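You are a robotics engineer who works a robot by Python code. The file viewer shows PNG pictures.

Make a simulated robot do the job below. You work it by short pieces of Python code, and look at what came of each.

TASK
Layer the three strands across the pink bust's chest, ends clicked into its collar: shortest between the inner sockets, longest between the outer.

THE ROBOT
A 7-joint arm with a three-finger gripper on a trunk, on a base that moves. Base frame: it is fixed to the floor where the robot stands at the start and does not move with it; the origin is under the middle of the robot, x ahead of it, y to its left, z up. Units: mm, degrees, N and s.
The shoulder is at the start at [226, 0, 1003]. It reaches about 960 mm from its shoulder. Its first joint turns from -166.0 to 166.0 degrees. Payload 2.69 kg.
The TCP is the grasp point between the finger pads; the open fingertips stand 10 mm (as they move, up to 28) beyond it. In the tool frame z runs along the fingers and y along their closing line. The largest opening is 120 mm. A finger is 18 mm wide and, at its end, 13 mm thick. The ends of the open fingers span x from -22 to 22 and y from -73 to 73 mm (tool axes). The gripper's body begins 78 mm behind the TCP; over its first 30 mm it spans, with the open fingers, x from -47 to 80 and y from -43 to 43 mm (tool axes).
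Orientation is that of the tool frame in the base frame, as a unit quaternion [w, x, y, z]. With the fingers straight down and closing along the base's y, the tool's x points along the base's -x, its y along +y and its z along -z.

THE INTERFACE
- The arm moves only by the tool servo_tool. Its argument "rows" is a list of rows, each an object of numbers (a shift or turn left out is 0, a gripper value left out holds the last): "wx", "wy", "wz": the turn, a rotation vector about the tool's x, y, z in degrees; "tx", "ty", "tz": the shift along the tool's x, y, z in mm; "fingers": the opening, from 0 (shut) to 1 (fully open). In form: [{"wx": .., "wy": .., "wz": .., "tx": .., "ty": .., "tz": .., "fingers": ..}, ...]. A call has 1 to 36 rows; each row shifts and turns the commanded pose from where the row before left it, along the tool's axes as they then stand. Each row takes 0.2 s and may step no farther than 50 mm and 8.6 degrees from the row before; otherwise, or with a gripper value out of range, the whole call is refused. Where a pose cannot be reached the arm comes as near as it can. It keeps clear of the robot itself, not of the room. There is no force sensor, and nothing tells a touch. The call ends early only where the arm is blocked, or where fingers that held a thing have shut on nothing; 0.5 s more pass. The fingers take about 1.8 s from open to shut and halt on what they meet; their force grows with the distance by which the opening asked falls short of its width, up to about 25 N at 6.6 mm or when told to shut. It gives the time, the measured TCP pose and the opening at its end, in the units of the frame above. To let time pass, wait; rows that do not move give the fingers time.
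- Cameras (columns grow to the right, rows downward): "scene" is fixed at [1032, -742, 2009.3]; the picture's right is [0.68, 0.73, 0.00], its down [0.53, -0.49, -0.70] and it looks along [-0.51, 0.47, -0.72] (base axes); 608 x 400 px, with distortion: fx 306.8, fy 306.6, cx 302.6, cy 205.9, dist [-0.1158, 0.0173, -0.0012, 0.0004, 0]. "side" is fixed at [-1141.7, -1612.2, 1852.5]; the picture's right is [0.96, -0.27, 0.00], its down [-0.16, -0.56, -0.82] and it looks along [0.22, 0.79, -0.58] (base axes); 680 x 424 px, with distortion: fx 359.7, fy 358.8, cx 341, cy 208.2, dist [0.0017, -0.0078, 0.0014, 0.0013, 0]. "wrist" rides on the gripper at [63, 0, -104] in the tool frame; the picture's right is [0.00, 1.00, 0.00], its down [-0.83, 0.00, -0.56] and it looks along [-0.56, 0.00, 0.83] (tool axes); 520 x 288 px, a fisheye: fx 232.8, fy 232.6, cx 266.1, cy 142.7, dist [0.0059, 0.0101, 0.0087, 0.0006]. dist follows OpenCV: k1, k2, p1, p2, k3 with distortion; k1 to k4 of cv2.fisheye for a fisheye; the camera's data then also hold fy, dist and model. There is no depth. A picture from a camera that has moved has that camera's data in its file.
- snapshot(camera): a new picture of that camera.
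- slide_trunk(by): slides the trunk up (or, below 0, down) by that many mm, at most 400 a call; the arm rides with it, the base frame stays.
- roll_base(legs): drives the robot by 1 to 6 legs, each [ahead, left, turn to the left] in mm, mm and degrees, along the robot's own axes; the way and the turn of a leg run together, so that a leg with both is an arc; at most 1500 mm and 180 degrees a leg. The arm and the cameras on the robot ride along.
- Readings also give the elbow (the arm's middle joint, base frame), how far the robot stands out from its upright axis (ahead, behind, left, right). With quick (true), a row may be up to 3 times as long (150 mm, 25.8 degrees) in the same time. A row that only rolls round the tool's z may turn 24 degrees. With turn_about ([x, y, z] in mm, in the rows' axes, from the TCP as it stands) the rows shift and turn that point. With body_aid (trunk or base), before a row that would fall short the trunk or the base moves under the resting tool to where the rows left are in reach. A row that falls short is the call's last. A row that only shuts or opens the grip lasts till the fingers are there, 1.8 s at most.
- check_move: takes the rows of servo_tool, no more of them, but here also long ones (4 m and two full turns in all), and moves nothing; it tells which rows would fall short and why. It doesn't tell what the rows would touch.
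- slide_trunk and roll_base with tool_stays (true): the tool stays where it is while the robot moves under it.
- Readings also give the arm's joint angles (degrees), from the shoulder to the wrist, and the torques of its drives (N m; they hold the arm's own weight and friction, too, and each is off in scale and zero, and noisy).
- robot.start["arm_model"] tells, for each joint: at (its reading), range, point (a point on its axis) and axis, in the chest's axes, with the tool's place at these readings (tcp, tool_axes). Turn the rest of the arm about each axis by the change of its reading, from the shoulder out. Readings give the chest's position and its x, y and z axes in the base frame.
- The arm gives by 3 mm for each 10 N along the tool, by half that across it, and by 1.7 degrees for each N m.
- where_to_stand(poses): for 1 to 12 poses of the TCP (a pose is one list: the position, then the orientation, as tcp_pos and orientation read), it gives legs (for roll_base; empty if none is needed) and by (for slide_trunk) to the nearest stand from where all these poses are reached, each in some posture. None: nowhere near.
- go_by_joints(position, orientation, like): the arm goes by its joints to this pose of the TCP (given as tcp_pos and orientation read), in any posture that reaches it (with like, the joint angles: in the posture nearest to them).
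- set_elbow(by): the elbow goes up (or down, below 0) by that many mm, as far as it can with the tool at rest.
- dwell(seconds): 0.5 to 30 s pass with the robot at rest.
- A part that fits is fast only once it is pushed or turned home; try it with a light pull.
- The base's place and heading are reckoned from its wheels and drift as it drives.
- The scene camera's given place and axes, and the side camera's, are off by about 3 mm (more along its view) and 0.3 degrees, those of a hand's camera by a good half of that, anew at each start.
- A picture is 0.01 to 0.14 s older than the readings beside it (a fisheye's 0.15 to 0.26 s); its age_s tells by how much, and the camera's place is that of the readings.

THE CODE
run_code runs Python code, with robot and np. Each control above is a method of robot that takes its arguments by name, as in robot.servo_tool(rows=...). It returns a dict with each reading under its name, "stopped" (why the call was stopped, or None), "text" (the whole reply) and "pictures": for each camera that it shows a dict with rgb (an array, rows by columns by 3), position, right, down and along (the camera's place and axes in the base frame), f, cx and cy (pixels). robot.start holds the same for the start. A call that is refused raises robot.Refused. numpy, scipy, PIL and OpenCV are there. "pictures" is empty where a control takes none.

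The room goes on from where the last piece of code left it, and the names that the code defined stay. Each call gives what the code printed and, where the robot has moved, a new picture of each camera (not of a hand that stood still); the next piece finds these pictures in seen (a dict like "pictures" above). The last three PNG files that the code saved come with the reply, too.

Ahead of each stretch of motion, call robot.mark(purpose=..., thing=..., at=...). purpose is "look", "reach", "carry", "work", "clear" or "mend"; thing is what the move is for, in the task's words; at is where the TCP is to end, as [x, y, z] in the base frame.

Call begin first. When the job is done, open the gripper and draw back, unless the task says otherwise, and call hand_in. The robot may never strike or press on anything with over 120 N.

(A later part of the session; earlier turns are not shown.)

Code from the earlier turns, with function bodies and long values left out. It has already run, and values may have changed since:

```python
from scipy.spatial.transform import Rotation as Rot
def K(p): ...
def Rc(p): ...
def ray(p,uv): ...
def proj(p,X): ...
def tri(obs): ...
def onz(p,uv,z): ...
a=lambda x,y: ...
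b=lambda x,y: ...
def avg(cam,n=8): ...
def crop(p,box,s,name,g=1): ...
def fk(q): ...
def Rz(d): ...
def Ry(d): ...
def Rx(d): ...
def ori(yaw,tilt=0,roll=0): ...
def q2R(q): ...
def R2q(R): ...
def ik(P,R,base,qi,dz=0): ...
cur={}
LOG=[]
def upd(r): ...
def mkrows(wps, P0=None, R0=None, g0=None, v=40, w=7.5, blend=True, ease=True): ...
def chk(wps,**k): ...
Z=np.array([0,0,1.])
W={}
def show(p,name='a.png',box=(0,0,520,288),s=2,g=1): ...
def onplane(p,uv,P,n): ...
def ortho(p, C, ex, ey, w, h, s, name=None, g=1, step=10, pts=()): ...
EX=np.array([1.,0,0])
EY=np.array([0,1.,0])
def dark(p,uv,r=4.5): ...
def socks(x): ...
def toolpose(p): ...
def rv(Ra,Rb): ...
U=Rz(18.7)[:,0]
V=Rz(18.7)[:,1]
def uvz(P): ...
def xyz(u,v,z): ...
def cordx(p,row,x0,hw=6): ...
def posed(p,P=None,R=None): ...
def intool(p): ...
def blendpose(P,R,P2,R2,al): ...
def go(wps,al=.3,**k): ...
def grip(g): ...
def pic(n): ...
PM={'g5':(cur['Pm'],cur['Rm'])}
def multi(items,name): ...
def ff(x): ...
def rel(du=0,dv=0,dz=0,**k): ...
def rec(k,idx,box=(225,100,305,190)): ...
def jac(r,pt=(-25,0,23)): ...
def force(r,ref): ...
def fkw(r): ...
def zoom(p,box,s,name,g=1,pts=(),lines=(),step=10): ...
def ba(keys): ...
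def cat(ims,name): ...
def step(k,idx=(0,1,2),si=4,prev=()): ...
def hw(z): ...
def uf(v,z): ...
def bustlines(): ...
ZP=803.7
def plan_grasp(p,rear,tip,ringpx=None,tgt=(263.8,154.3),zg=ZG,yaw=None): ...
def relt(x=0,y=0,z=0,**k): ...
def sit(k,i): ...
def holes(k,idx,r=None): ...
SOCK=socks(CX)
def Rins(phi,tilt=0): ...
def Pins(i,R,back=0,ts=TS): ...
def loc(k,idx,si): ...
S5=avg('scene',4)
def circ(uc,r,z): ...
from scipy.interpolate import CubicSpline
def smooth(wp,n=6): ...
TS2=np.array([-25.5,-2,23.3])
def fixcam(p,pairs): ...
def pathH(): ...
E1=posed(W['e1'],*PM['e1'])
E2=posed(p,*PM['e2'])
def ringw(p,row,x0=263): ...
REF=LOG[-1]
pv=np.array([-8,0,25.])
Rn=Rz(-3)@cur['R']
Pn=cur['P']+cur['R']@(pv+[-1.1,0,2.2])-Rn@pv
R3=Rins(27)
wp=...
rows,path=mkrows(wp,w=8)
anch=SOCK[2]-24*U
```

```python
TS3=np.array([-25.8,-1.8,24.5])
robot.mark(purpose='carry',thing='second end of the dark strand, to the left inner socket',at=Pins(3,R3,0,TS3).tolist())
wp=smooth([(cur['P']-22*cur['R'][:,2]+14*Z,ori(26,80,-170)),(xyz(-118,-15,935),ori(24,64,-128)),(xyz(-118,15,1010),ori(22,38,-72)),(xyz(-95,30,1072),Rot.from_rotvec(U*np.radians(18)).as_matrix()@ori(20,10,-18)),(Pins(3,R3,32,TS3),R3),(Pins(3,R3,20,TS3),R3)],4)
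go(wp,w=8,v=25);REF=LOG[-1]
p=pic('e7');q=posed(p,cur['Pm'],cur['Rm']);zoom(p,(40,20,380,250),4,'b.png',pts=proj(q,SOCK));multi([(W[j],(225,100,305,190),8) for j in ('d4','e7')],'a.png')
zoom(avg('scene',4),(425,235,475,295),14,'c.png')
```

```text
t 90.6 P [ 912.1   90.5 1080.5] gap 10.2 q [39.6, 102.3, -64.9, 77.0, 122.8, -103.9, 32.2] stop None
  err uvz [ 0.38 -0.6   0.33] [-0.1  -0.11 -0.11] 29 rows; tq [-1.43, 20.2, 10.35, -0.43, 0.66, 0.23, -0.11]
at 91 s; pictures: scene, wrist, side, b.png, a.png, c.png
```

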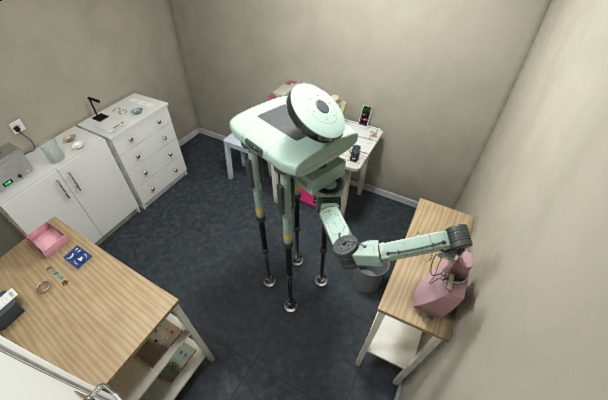

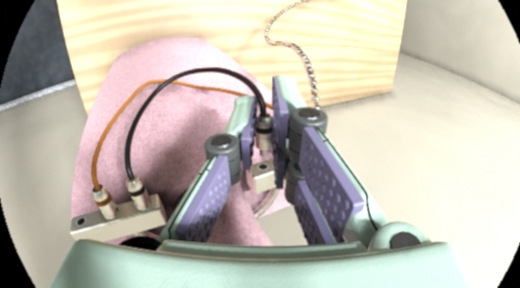

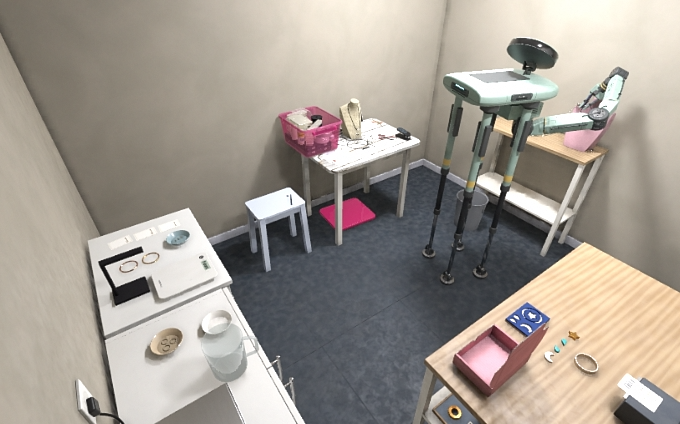

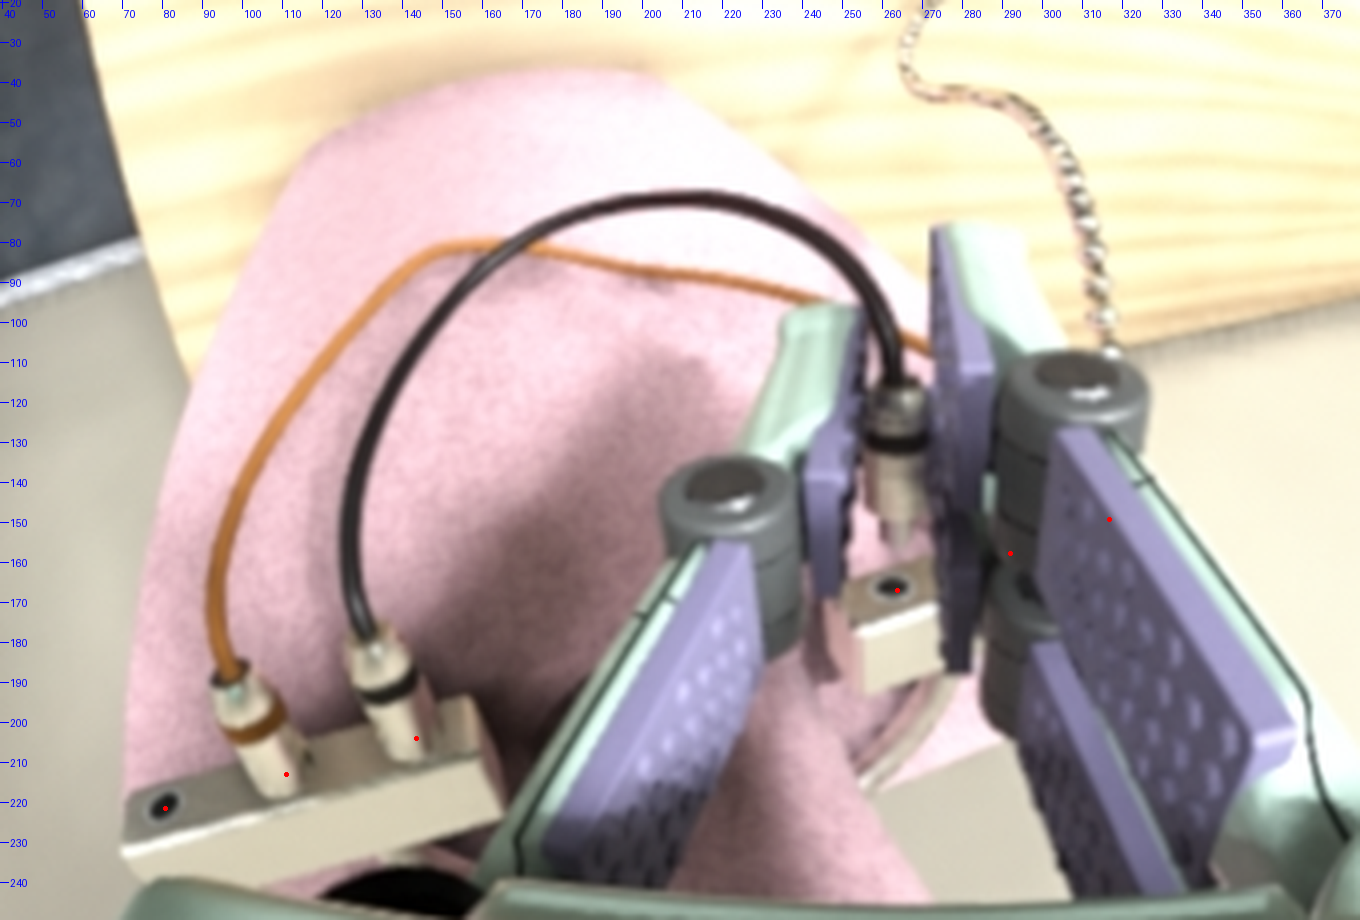

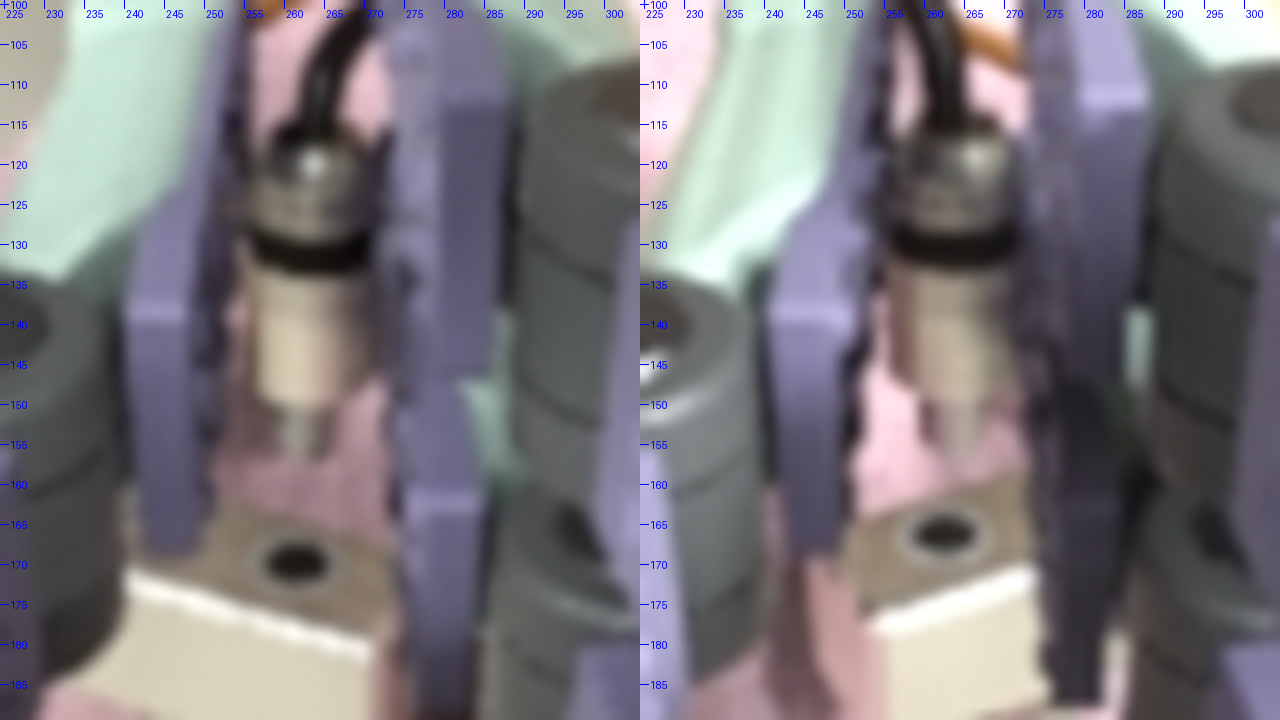

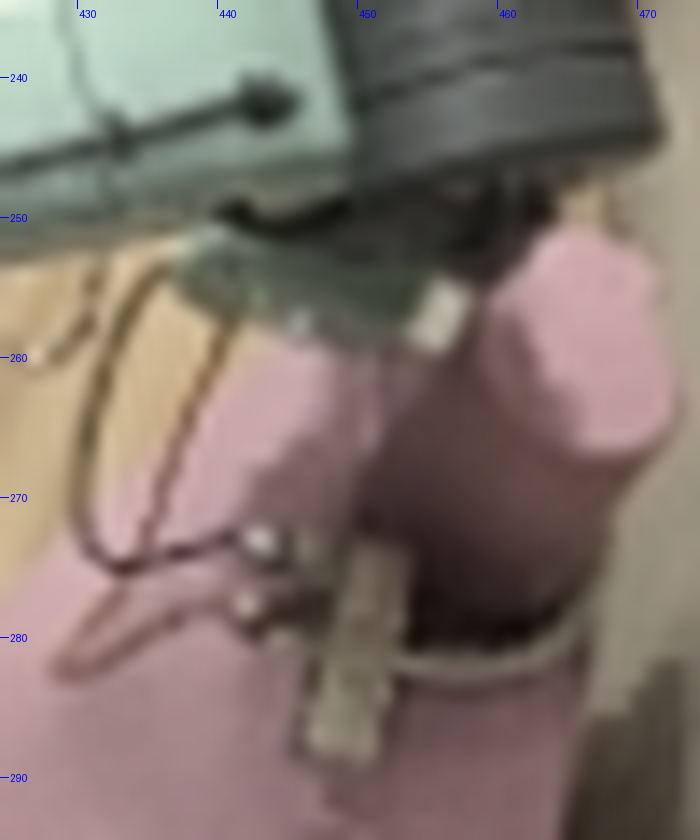

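```python
s=loc('e7',[0,3],3)
corr=np.array([0,s[1]+1.3,s[2]-24.2]);print(corr)
assert np.linalg.norm(corr)<3
robot.mark(purpose='work',thing='press the dark end into the left inner socket and try it',at=Pins(3,R3,0,TS3).tolist())
P=cur['P']+cur['R']@corr;fw=-s[0]-25.7
go([(P+5*U,cur['R']),(P+(fw+2.5)*U,cur['R'])],al=0,v=4.5)
force(LOG[-1],REF);pic('e8');loc('e8',[0],3);multi([(W[j],(225,100,305,190),6) for j in ('e7','e8','d6')],'a.png')
```

```text
{0: (array([ 80.61, 221.06]), array([-0.32, -0.45])), 3: (array([262.61, 166.23]), array([-1.35, -0.84]))}
collar [ 965.72   72.9  1057.58   18.76   43.98   24.04] sd [0.31 0.17 0.35 0.07 0.14 0.07] cost 35.87906953099597
socket in tool [-45.24  -2.42  25.81] axis in tool [-1. -0.  0.]
[ 0.   -1.12  1.61]
t 92.3 P [ 928.5   98.7 1078.8] gap 10.2 q [36.2, 103.0, -66.8, 71.4, 122.4, -104.6, 29.2] stop None
  err uvz [-4.01  1.73  0.28] [-0.14  0.76 -0.5 ] 7 rows; tq [-0.41, 21.08, 9.87, -2.97, -1.38, 1.93, -0.01]
force on hand uvz [-9.45  3.94 -0.44] resid [-0.56  0.93 -0.17  0.2  -0.11 -0.04  0.02]
{0: (array([ 64.14, 203.54]), array([ 1.15, -1.63]))}
collar [ 965.56   73.02 1057.73   18.73   43.95   24.  ] sd [0.32 0.17 0.35 0.07 0.14 0.07] cost 35.05663256363635
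socket in tool [-27.68  -2.15  22.99] axis in tool [-1.   -0.01 -0.01]
at 92 s; pictures: scene, wrist, side, a.png
```

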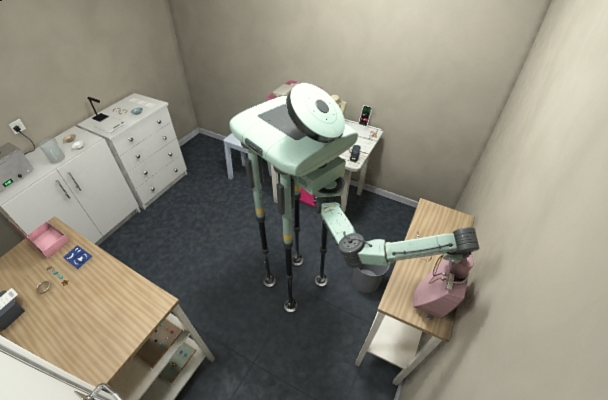

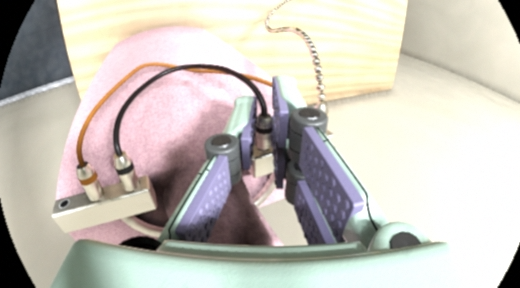

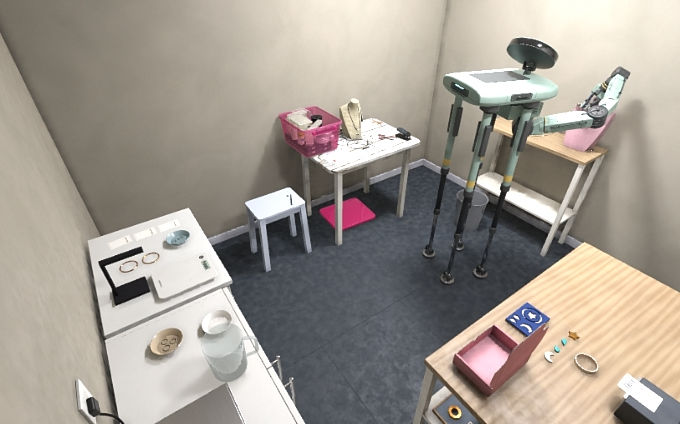

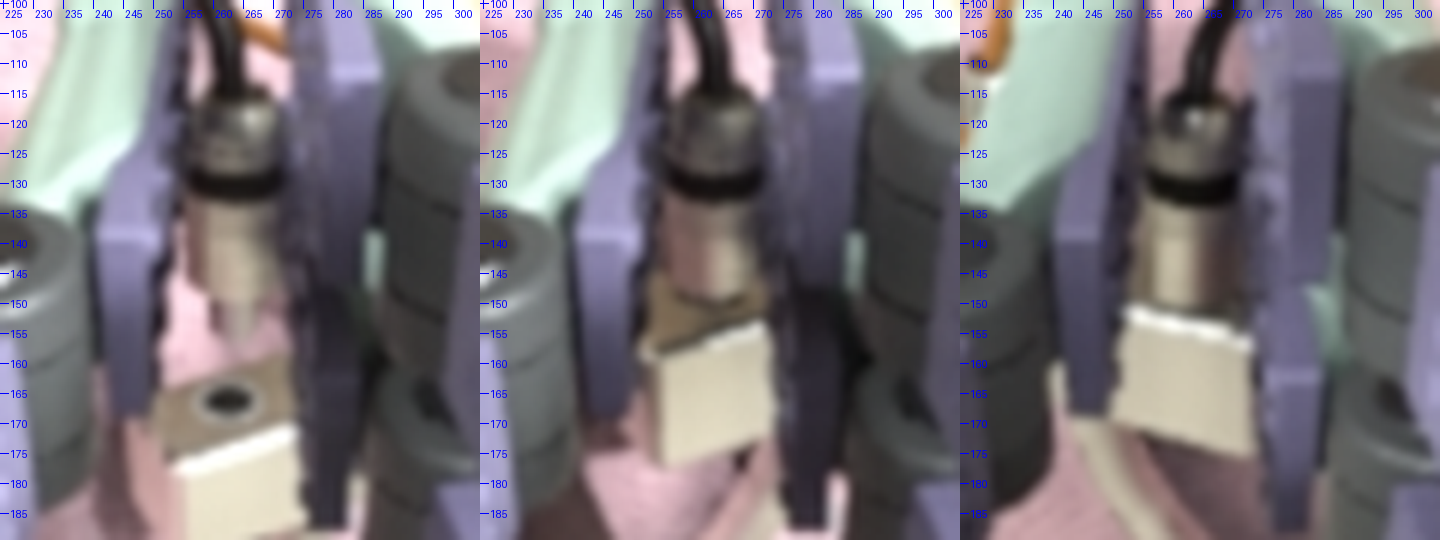

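```python
rel(2.8,.7,.3,v=2)
force(LOG[-1],REF);pic('e9');loc('e9',[0],3);multi([(W[j],(225,100,305,190),6) for j in ('e8','e9','d6')],'a.png')
```

```text
t 93.7 P [ 932.5   99.5 1078.1] gap 10.2 q [35.8, 103.0, -66.9, 70.7, 122.2, -104.7, 29.1] stop None
  err uvz [-2.62  1.3  -0.32] [-0.21  0.76 -0.4 ] 2 rows; tq [-0.73, 22.28, 10.48, -2.38, -0.97, 1.91, 0.04]
force on hand uvz [-8.36  3.21 -2.09] resid [-0.55  1.46 -0.33  0.5  -0.14 -0.03  0.1 ]
{0: (array([ 61.7 , 200.47]), array([ 2.29, -0.75]))}
collar [ 965.58   73.07 1057.76   18.74   43.95   23.99] sd [0.32 0.17 0.35 0.07 0.14 0.07] cost 36.24357865177396
socket in tool [-23.95  -1.79  22.7 ] axis in tool [-1.   -0.01 -0.01]
at 94 s; pictures: scene, wrist, side, a.png
```

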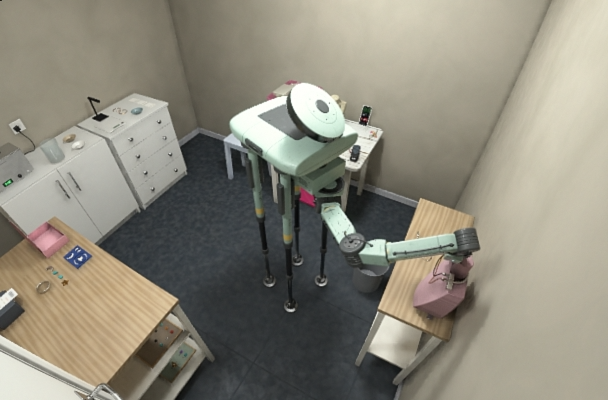

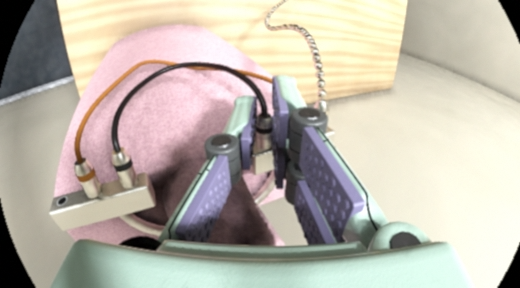

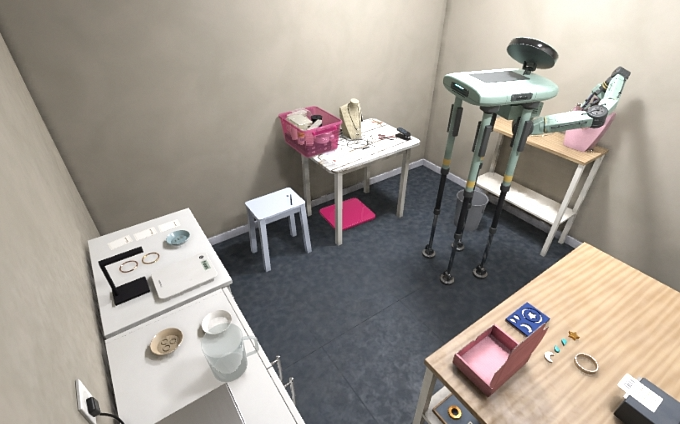

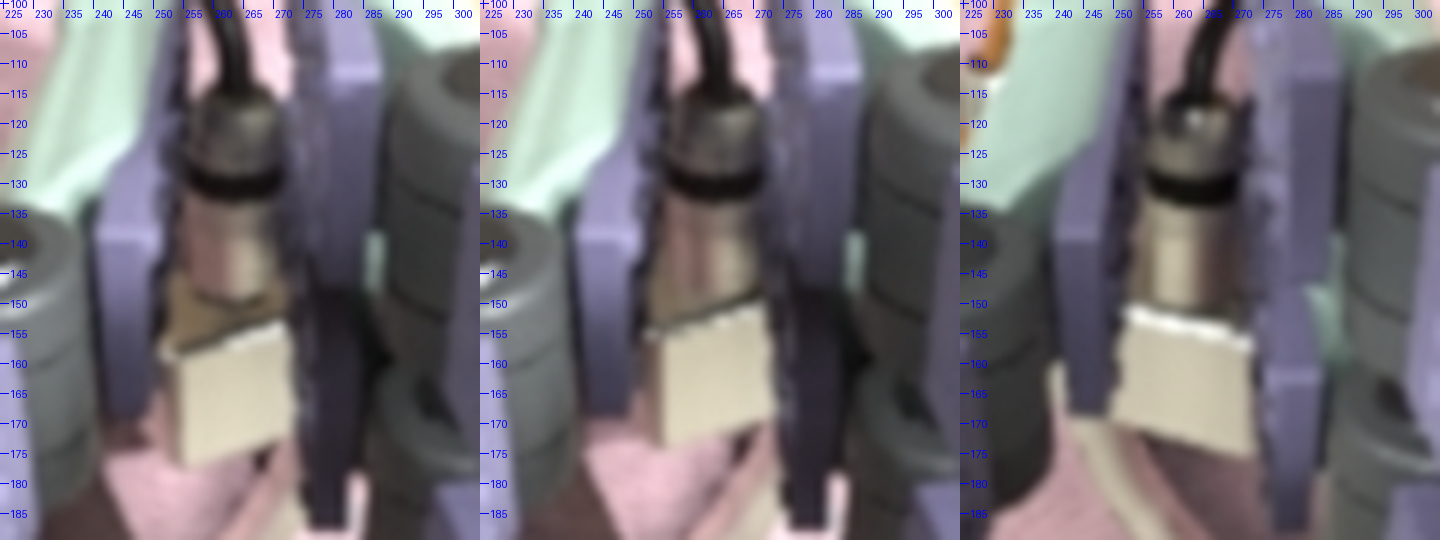

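```python
rel(-5,0,0,v=4)
force(LOG[-1],REF);pic('e10');loc('e10',[0],3);multi([(W[j],(225,100,305,190),6) for j in ('e9','e10')],'a.png')
Sq=fixcam(avg('scene',4),[((678.05,534.45,803.7),a(411,186))])
cat([ortho(Sq,(725,335,ZP),EY,EX,100,100,6,None,1,10),ortho(posed(W['p4'],*PM['p4']),(725,335,ZP),EY,EX,100,100,6,None,1.5,10)],'b.png')
```

```text
t 94.5 P [ 932.2   99.7 1077.7] gap 10.2 q [36.5, 102.8, -66.5, 72.0, 121.9, -103.8, 29.6] stop None
  err uvz [ 2.54  1.4  -0.63] [-0.33 -0.15 -0.35] 2 rows; tq [-0.1, 21.99, 10.67, 0.29, 0.92, -0.81, 0.0]
force on hand uvz [ 4.5   1.87 -1.86] resid [-0.03  1.06 -0.27  0.57 -0.09  0.01  0.09]
{0: (array([ 61.85, 200.76]), array([ 1.99, -1.42]))}
collar [ 965.56   73.06 1057.75   18.74   43.95   23.99] sd [0.32 0.17 0.35 0.07 0.14 0.07] cost 36.29051992855644
socket in tool [-23.21  -1.87  22.86] axis in tool [-1.   -0.01  0.  ]
px offset [array([-1.18, -0.05])]
at 95 s; pictures: scene, wrist, side, a.png, b.png
```

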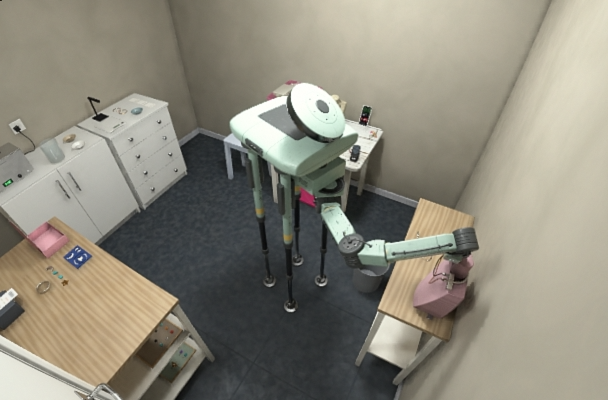

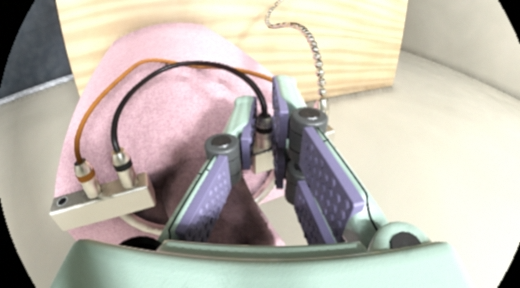

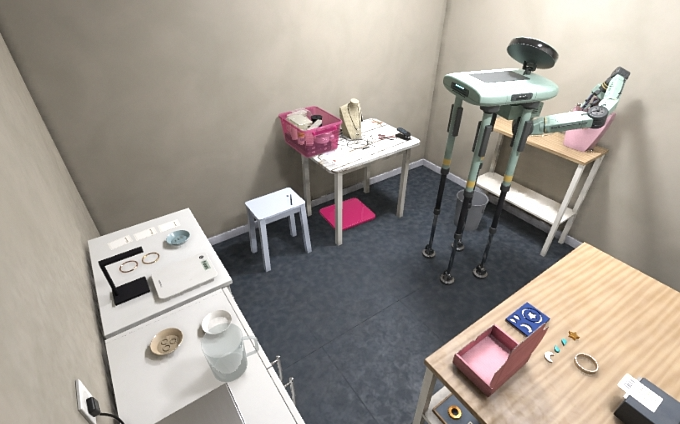

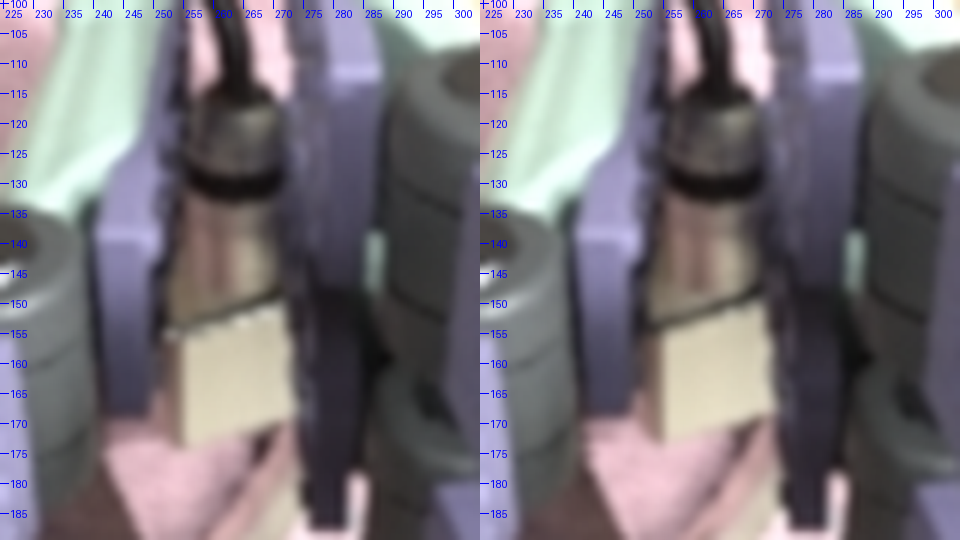

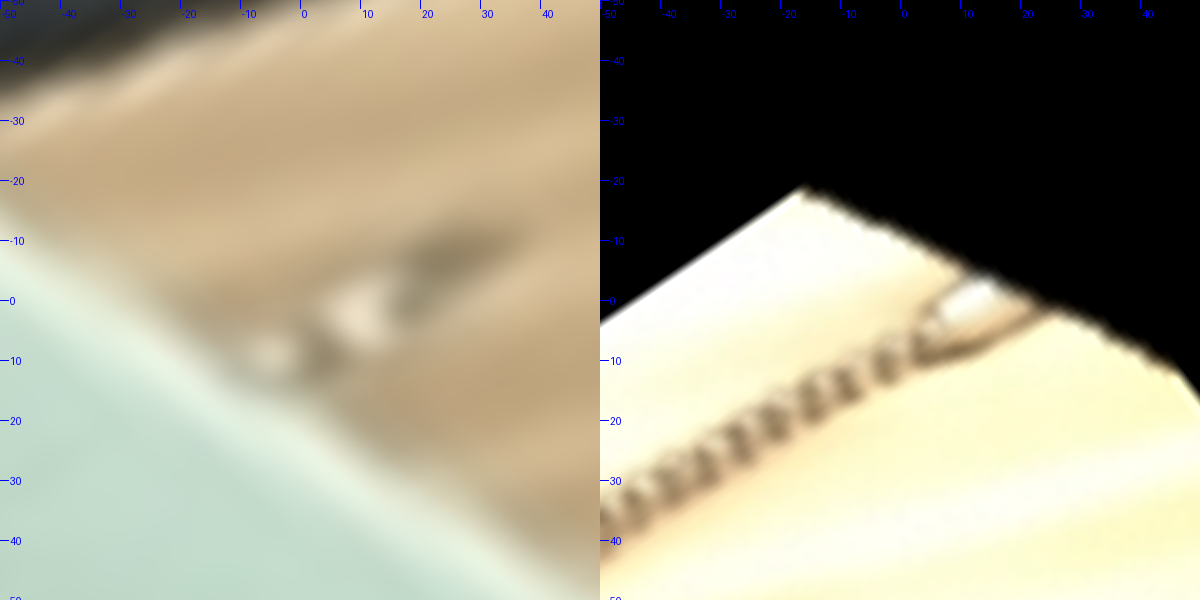

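```python
def dens(pl,n=400):
    pl=np.array(pl,float);t=np.r_[0,np.cumsum(np.linalg.norm(np.diff(pl,axis=0),axis=1))];return CubicSpline(t,pl)(np.linspace(0,t[-1],n))
Sq=fixcam(S5,[(xyz(28,0,1119.5),a(668,530)),((678.05,534.45,803.7),a(411,186))])
views=[(Sq,dens([(449,246.5),(440,245.8),(435,247),(432.5,251),(431,256),(427,260),(422,257),(419,250),(417,240),(417.3,235)])),
(posed(W['d4'],*PM['d4']),dens([(463,188),(470,172),(476,151),(482,130),(484,110),(481,94),(472,86),(462,80),(462,68),(474,57),(495,49),(519,45)])),
(E1,dens([(28,75),(25,95),(28,115),(42,138),(66,155),(95,168),(125,176),(150,180),(162,189),(168,199)])),
(E2,dens([(43,0),(50,25),(61,52),(69,72),(71,95),(66,115),(55,130),(33,153),(15,165),(0,169)]))]
d4c=views[1];out=[]
for uv in d4c[1][::16]:
    d_=ray(d4c[0],uv);Xs=d4c[0]['position']+np.arange(120,520,1.)[:,None]*d_;c=0
    for q,pl in (views[0],views[2]):
        dd=np.linalg.norm(proj(q,Xs)[:,None]-pl[None],axis=2).min(1);c=c+np.minimum(dd*(3 if q is Sq else 1),12)**2
    X=Xs[np.argmin(c)];out.append(X);print(uvz(X).round(),round(c.min()**.5,1))
print(uvz((731,340,806)))
```

```text
px offset [array([-1.36, -1.15]), array([-1.18, -0.05])]
[ -27.   93. 1056.] 1.5
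[ -32.   94. 1054.] 0.5
[ -37.   94. 1053.] 0.4
[ -41.   94. 1050.] 0.5
[ -45.   94. 1048.] 0.8
[ -50.   94. 1046.] 0.9
[ -54.   95. 1043.] 0.9
[ -58.   96. 1040.] 1.0
[ -61.   98. 1035.] 0.9
[ -65.   99. 1030.] 0.8
[ -68.  102. 1023.] 0.5
[ -71.  105. 1013.] 0.1
[-71. 113. 994.] 0.3
[-70. 122. 967.] 1.1
[-62. 140. 916.] 0.7
[-61. 134. 906.] 1.9
[-66. 130. 902.] 1.5
[-71. 146. 862.] 2.5
[-79. 156. 852.] 3.8
[-87. 165. 850.] 11.2
[-94. 179. 841.] 12.0
[-101.  192.  835.] 12.0
[-107.  202.  835.] 12.0
[-113.  215.  833.] 12.0
[-118.  229.  830.] 12.0
[-140.67  328.45  806.  ]
at 95 s; pictures: none, as the robot has not moved
```

```python
robot.mark(purpose='clear',thing='second end of the dark strand',at=(cur['P']-24*cur['R'][:,2]).tolist())
go([(cur['P']+1.0*U+.6*V,cur['R'],16.5)],al=0);force(LOG[-1],REF)
robot.mark(purpose='reach',thing='second end of the longest (bead) strand',at=[731.5,338.5,829])
wp=smooth([(cur['P']-24*cur['R'][:,2]-6*U,Rins(24)),(xyz(-75,75,1112),Rz(14)@Rins(10),24),(xyz(-115,240,1045),ori(75)),(xyz(-140,326,900),ori(112)),((731.5,338.5,850),ori(118))],4)
chk(wp);go(wp,w=8)
zoom(pic('q1'),(215,60,315,150),10,'a.png',1.4)
S8=avg('scene',4);D8=avg('side',4);cat([zoom(S8,(405,235,480,315),9,None),zoom(D8,(550,90,620,160),10,None,1.5)],'b.png')
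```

```text
t 95.2 P [ 931.    97.6 1078.5] gap 15.8 q [36.3, 102.9, -66.7, 71.6, 121.9, -104.3, 29.6] stop None
  err uvz [-0.47 -0.61 -0.27] [ 0.02  0.22 -0.04] 1 rows; tq [-2.0, 21.53, 10.01, -0.11, 0.74, 0.16, -0.02]
force on hand uvz [ 0.46 -0.29 -0.26] resid [-0.44  1.22 -0.48  0.18 -0.06 -0.02  0.1 ]
18 every row is in reach
t 99.0 P [733.  339.9 849.2] gap 24.1 q [8.6, 94.0, -84.9, 107.6, 95.3, -93.7, -18.6] stop None
  err uvz [ 1.58  0.92 -0.31] [ 0.05  0.19 -0.01] 17 rows; tq [-1.56, 17.12, 11.16, -0.37, -0.02, -0.11, -0.08]
at 99 s; pictures: scene, wrist, side, a.png, b.png
```

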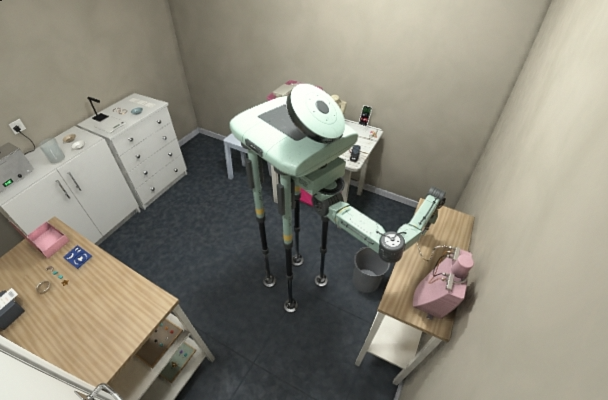

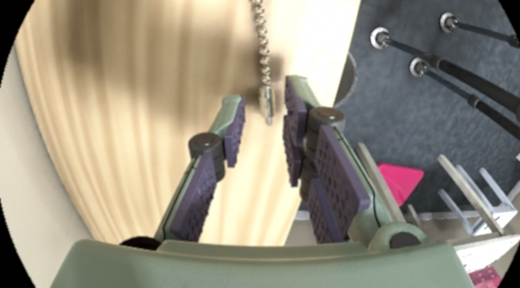

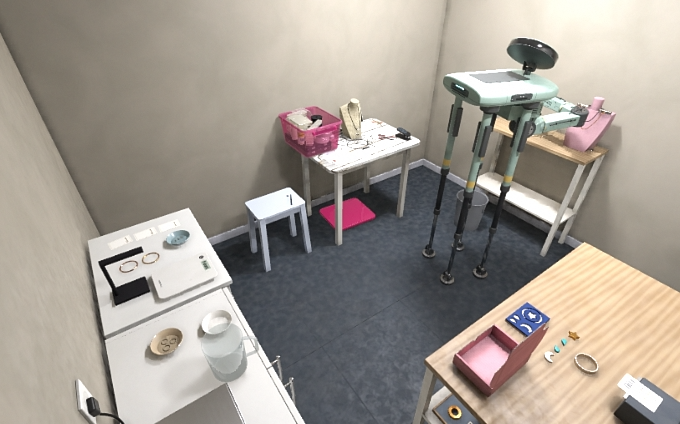

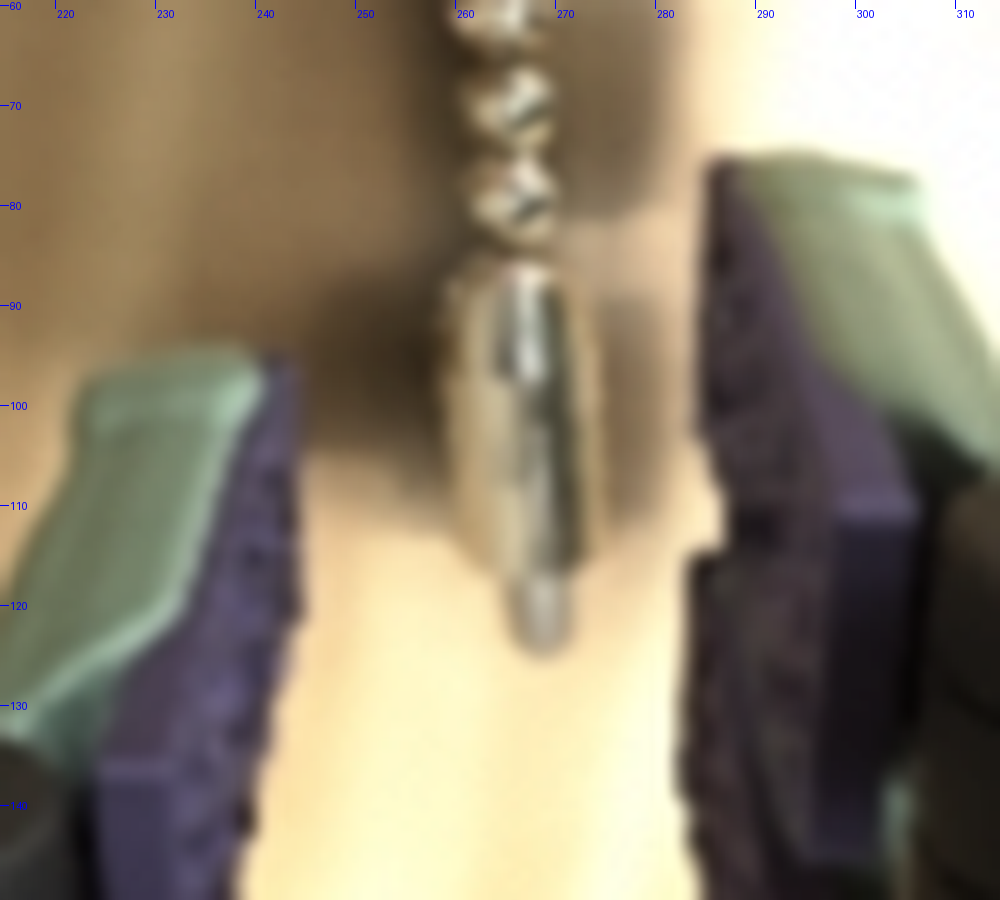

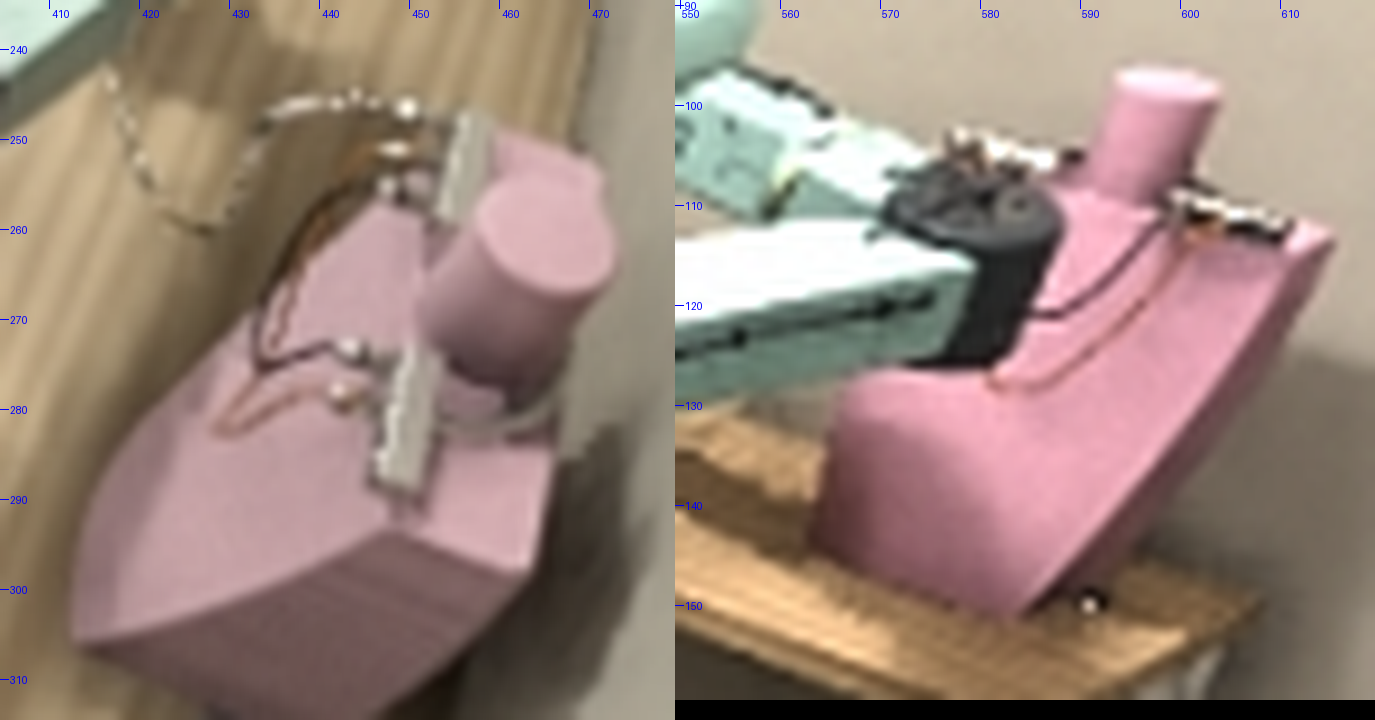

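```python
G,R=plan_grasp(W['q1'],(266.3,85.5),(268.7,125),tgt=(263.6,154.8),zg=829.0)
go([(G+8*Z,R),(G,R)],v=10)
pic('q2');multi([(W[j],(225,70,305,165),8) for j in ('p2','q2')],'a.png')
```

```text
rear [735.8  331.24 803.7 ] tip [719.65 357.8  803.7 ] len 31.083190609745273 yaw 121.30946454617798
G [736.02 327.54 829.  ] shift in tool [11.98  1.67 20.92]
t 100.2 P [736.6 327.  830.2] gap 24.1 q [11.0, 92.0, -86.3, 109.4, 93.2, -92.6, -22.8] stop None
  err uvz [ 0.31 -0.45  1.33] [-0.03 -0.22 -0.19] 5 rows; tq [-1.65, 16.89, 11.34, 0.45, -0.06, -0.13, -0.03]
at 100 s; pictures: scene, wrist, side, a.png
```

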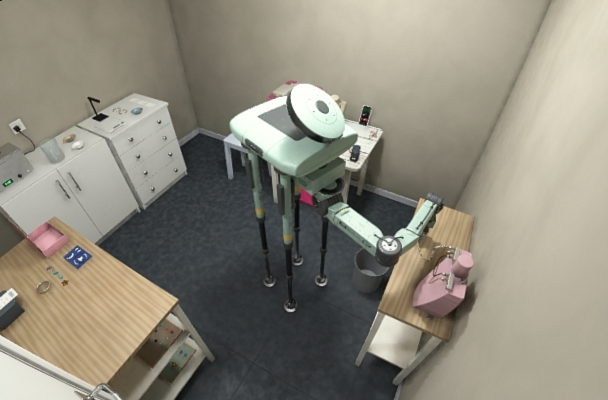

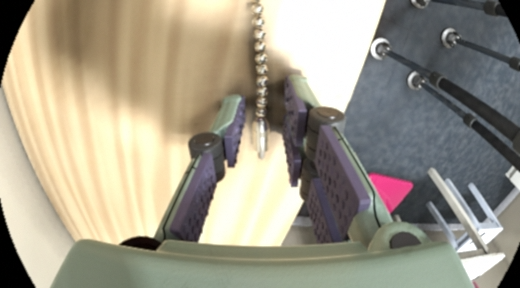

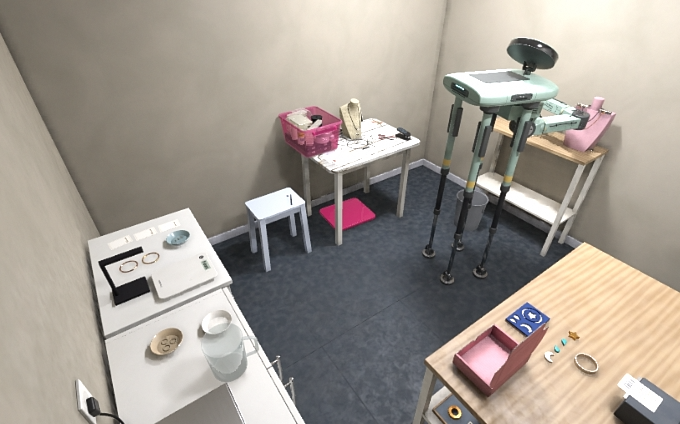

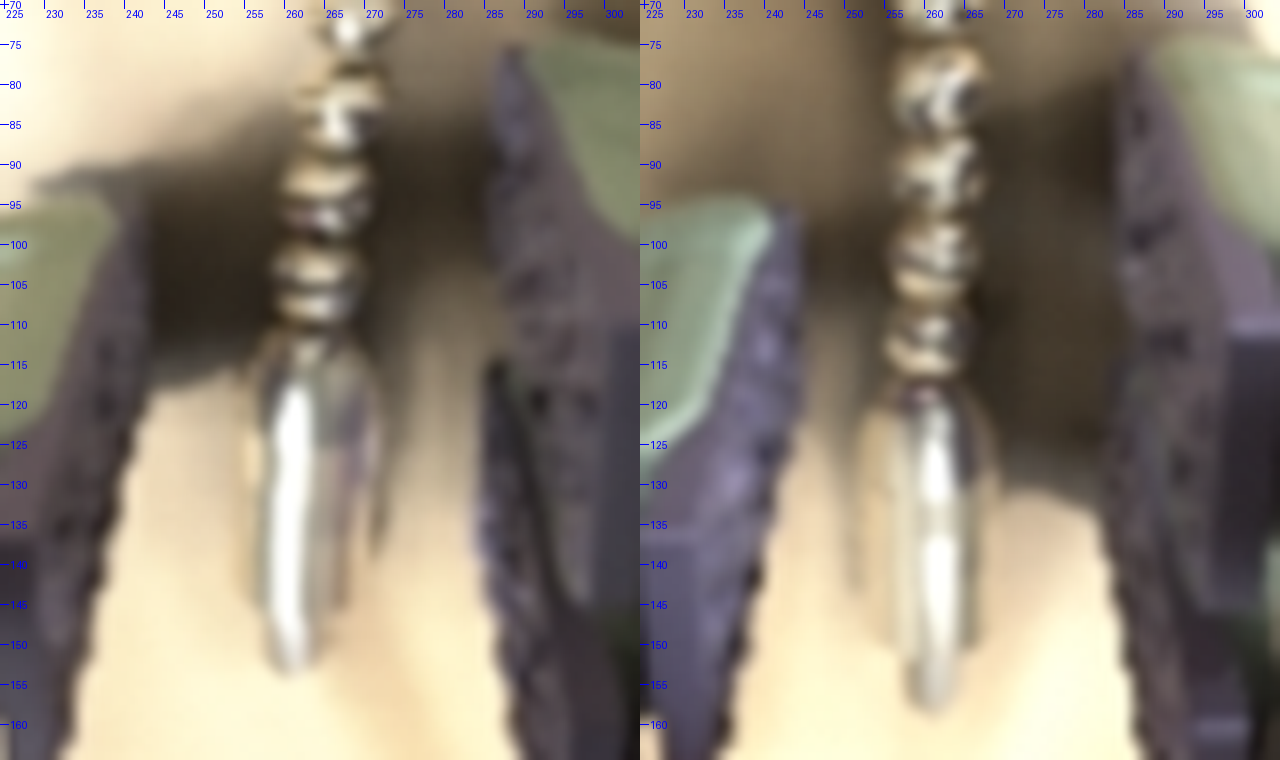

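```python
relt(-3.3,-1.6,.5);grip(0)
pic('q3');multi([(W[j],(225,70,305,165),8) for j in ('p3','q3')],'a.png')
R0=Rins(29);TS0=np.array([-24.8,-1.9,23.4])
def RU(d): return Rot.from_rotvec(U*np.radians(d)).as_matrix()
wp=smooth([(cur['P']+[4,-6,45],ori(114)),(xyz(-140,230,990),ori(75)),(xyz(-145,70,1065),RU(8)@ori(40)),(xyz(-125,-85,1082),RU(23)@ori(21)),(Pins(0,R0,42,TS0),R0),(Pins(0,R0,26,TS0),R0)],4)
chk(wp+[(Pins(0,R0,-6,TS0),R0)])
```

```text
t 100.9 P [734.7 331.3 829.7] gap 24.1 q [10.3, 91.9, -86.4, 108.9, 93.1, -92.5, -22.7] stop None
  err uvz [-0.79 -0.05  0.84] [-0.02 -0.14 -0.13] 1 rows; tq [-2.26, 17.1, 11.29, 0.0, -0.03, -0.19, -0.11]
t 101.6 P [734.7 331.3 829.7] gap 10.3 q [10.3, 91.9, -86.4, 108.9, 93.1, -92.5, -22.7] stop None
  err uvz [-0.98  0.55  0.8 ] [-0.   -0.19 -0.07] [-1.79, 17.4, 11.27, 0.37, 0.0, -0.2, -0.07]
20 every row is in reach
at 102 s; pictures: scene, wrist, side, a.png
```

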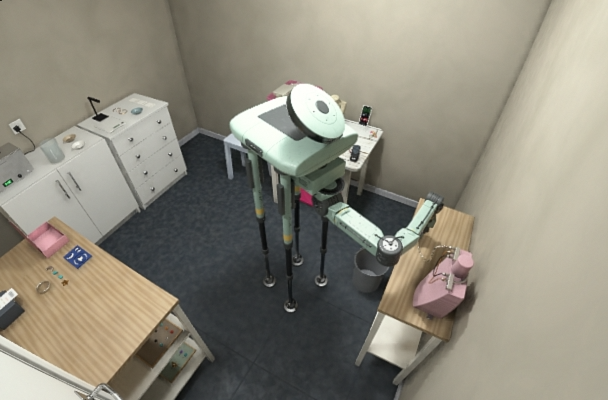

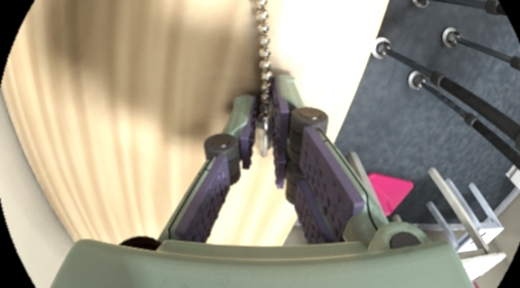

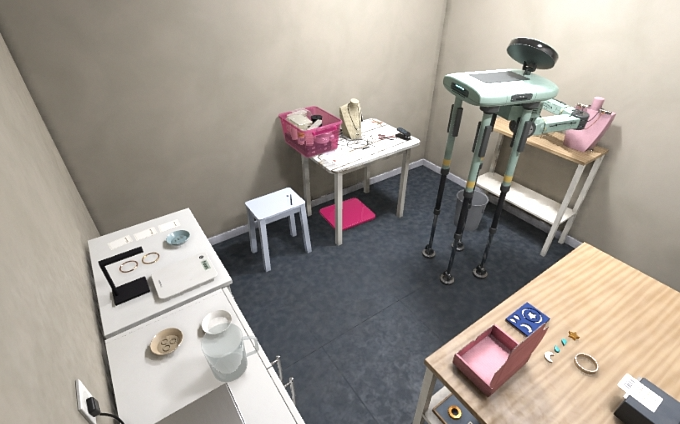

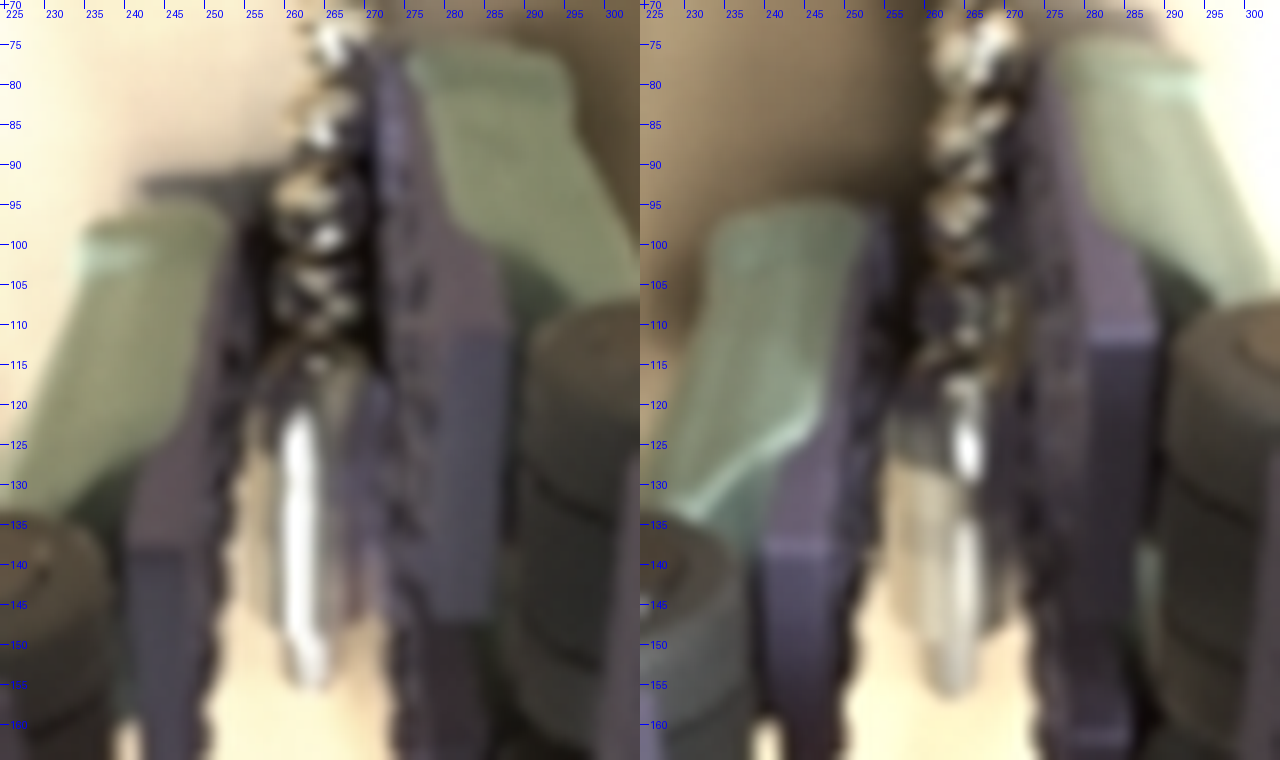

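```python
TS0=np.array([-25.3,-1.9,24.3])
robot.mark(purpose='carry',thing='second end of the bead strand, to the right outer socket',at=Pins(0,R0,0,TS0).tolist())
wp=smooth([(cur['P']+[4,-6,45],ori(114)),(xyz(-140,230,990),ori(75)),(xyz(-145,70,1065),RU(8)@ori(40)),(xyz(-125,-85,1082),RU(23)@ori(21)),(Pins(0,R0,42,TS0),R0),(Pins(0,R0,22,TS0),R0)],4)
go(wp,v=28,w=7.5);REF=LOG[-1]
p=pic('q4');q=posed(p,cur['Pm'],cur['Rm']);zoom(p,(140,0,480,200),4,'b.png',1.5,pts=proj(q,SOCK));multi([(W[j],(225,100,305,190),8) for j in ('p4','q4')],'a.png')
S8=avg('scene',4);D8=avg('side',4);cat([zoom(S8,(400,235,480,315),9,None),zoom(D8,(550,90,620,160),10,None,1.5)],'c.png')
```

```text
t 107.2 P [ 953.7  -40.5 1079.8] gap 10.3 q [43.8, 105.4, -71.4, 58.3, 124.9, -110.9, 11.2] stop None
  err uvz [-0.56 -1.33 -0.09] [ 0.38 -0.08 -0.04] 24 rows; tq [-1.56, 22.54, 9.54, 0.5, 0.81, 0.01, -0.05]
at 107 s; pictures: scene, wrist, side, b.png, a.png, c.png
```

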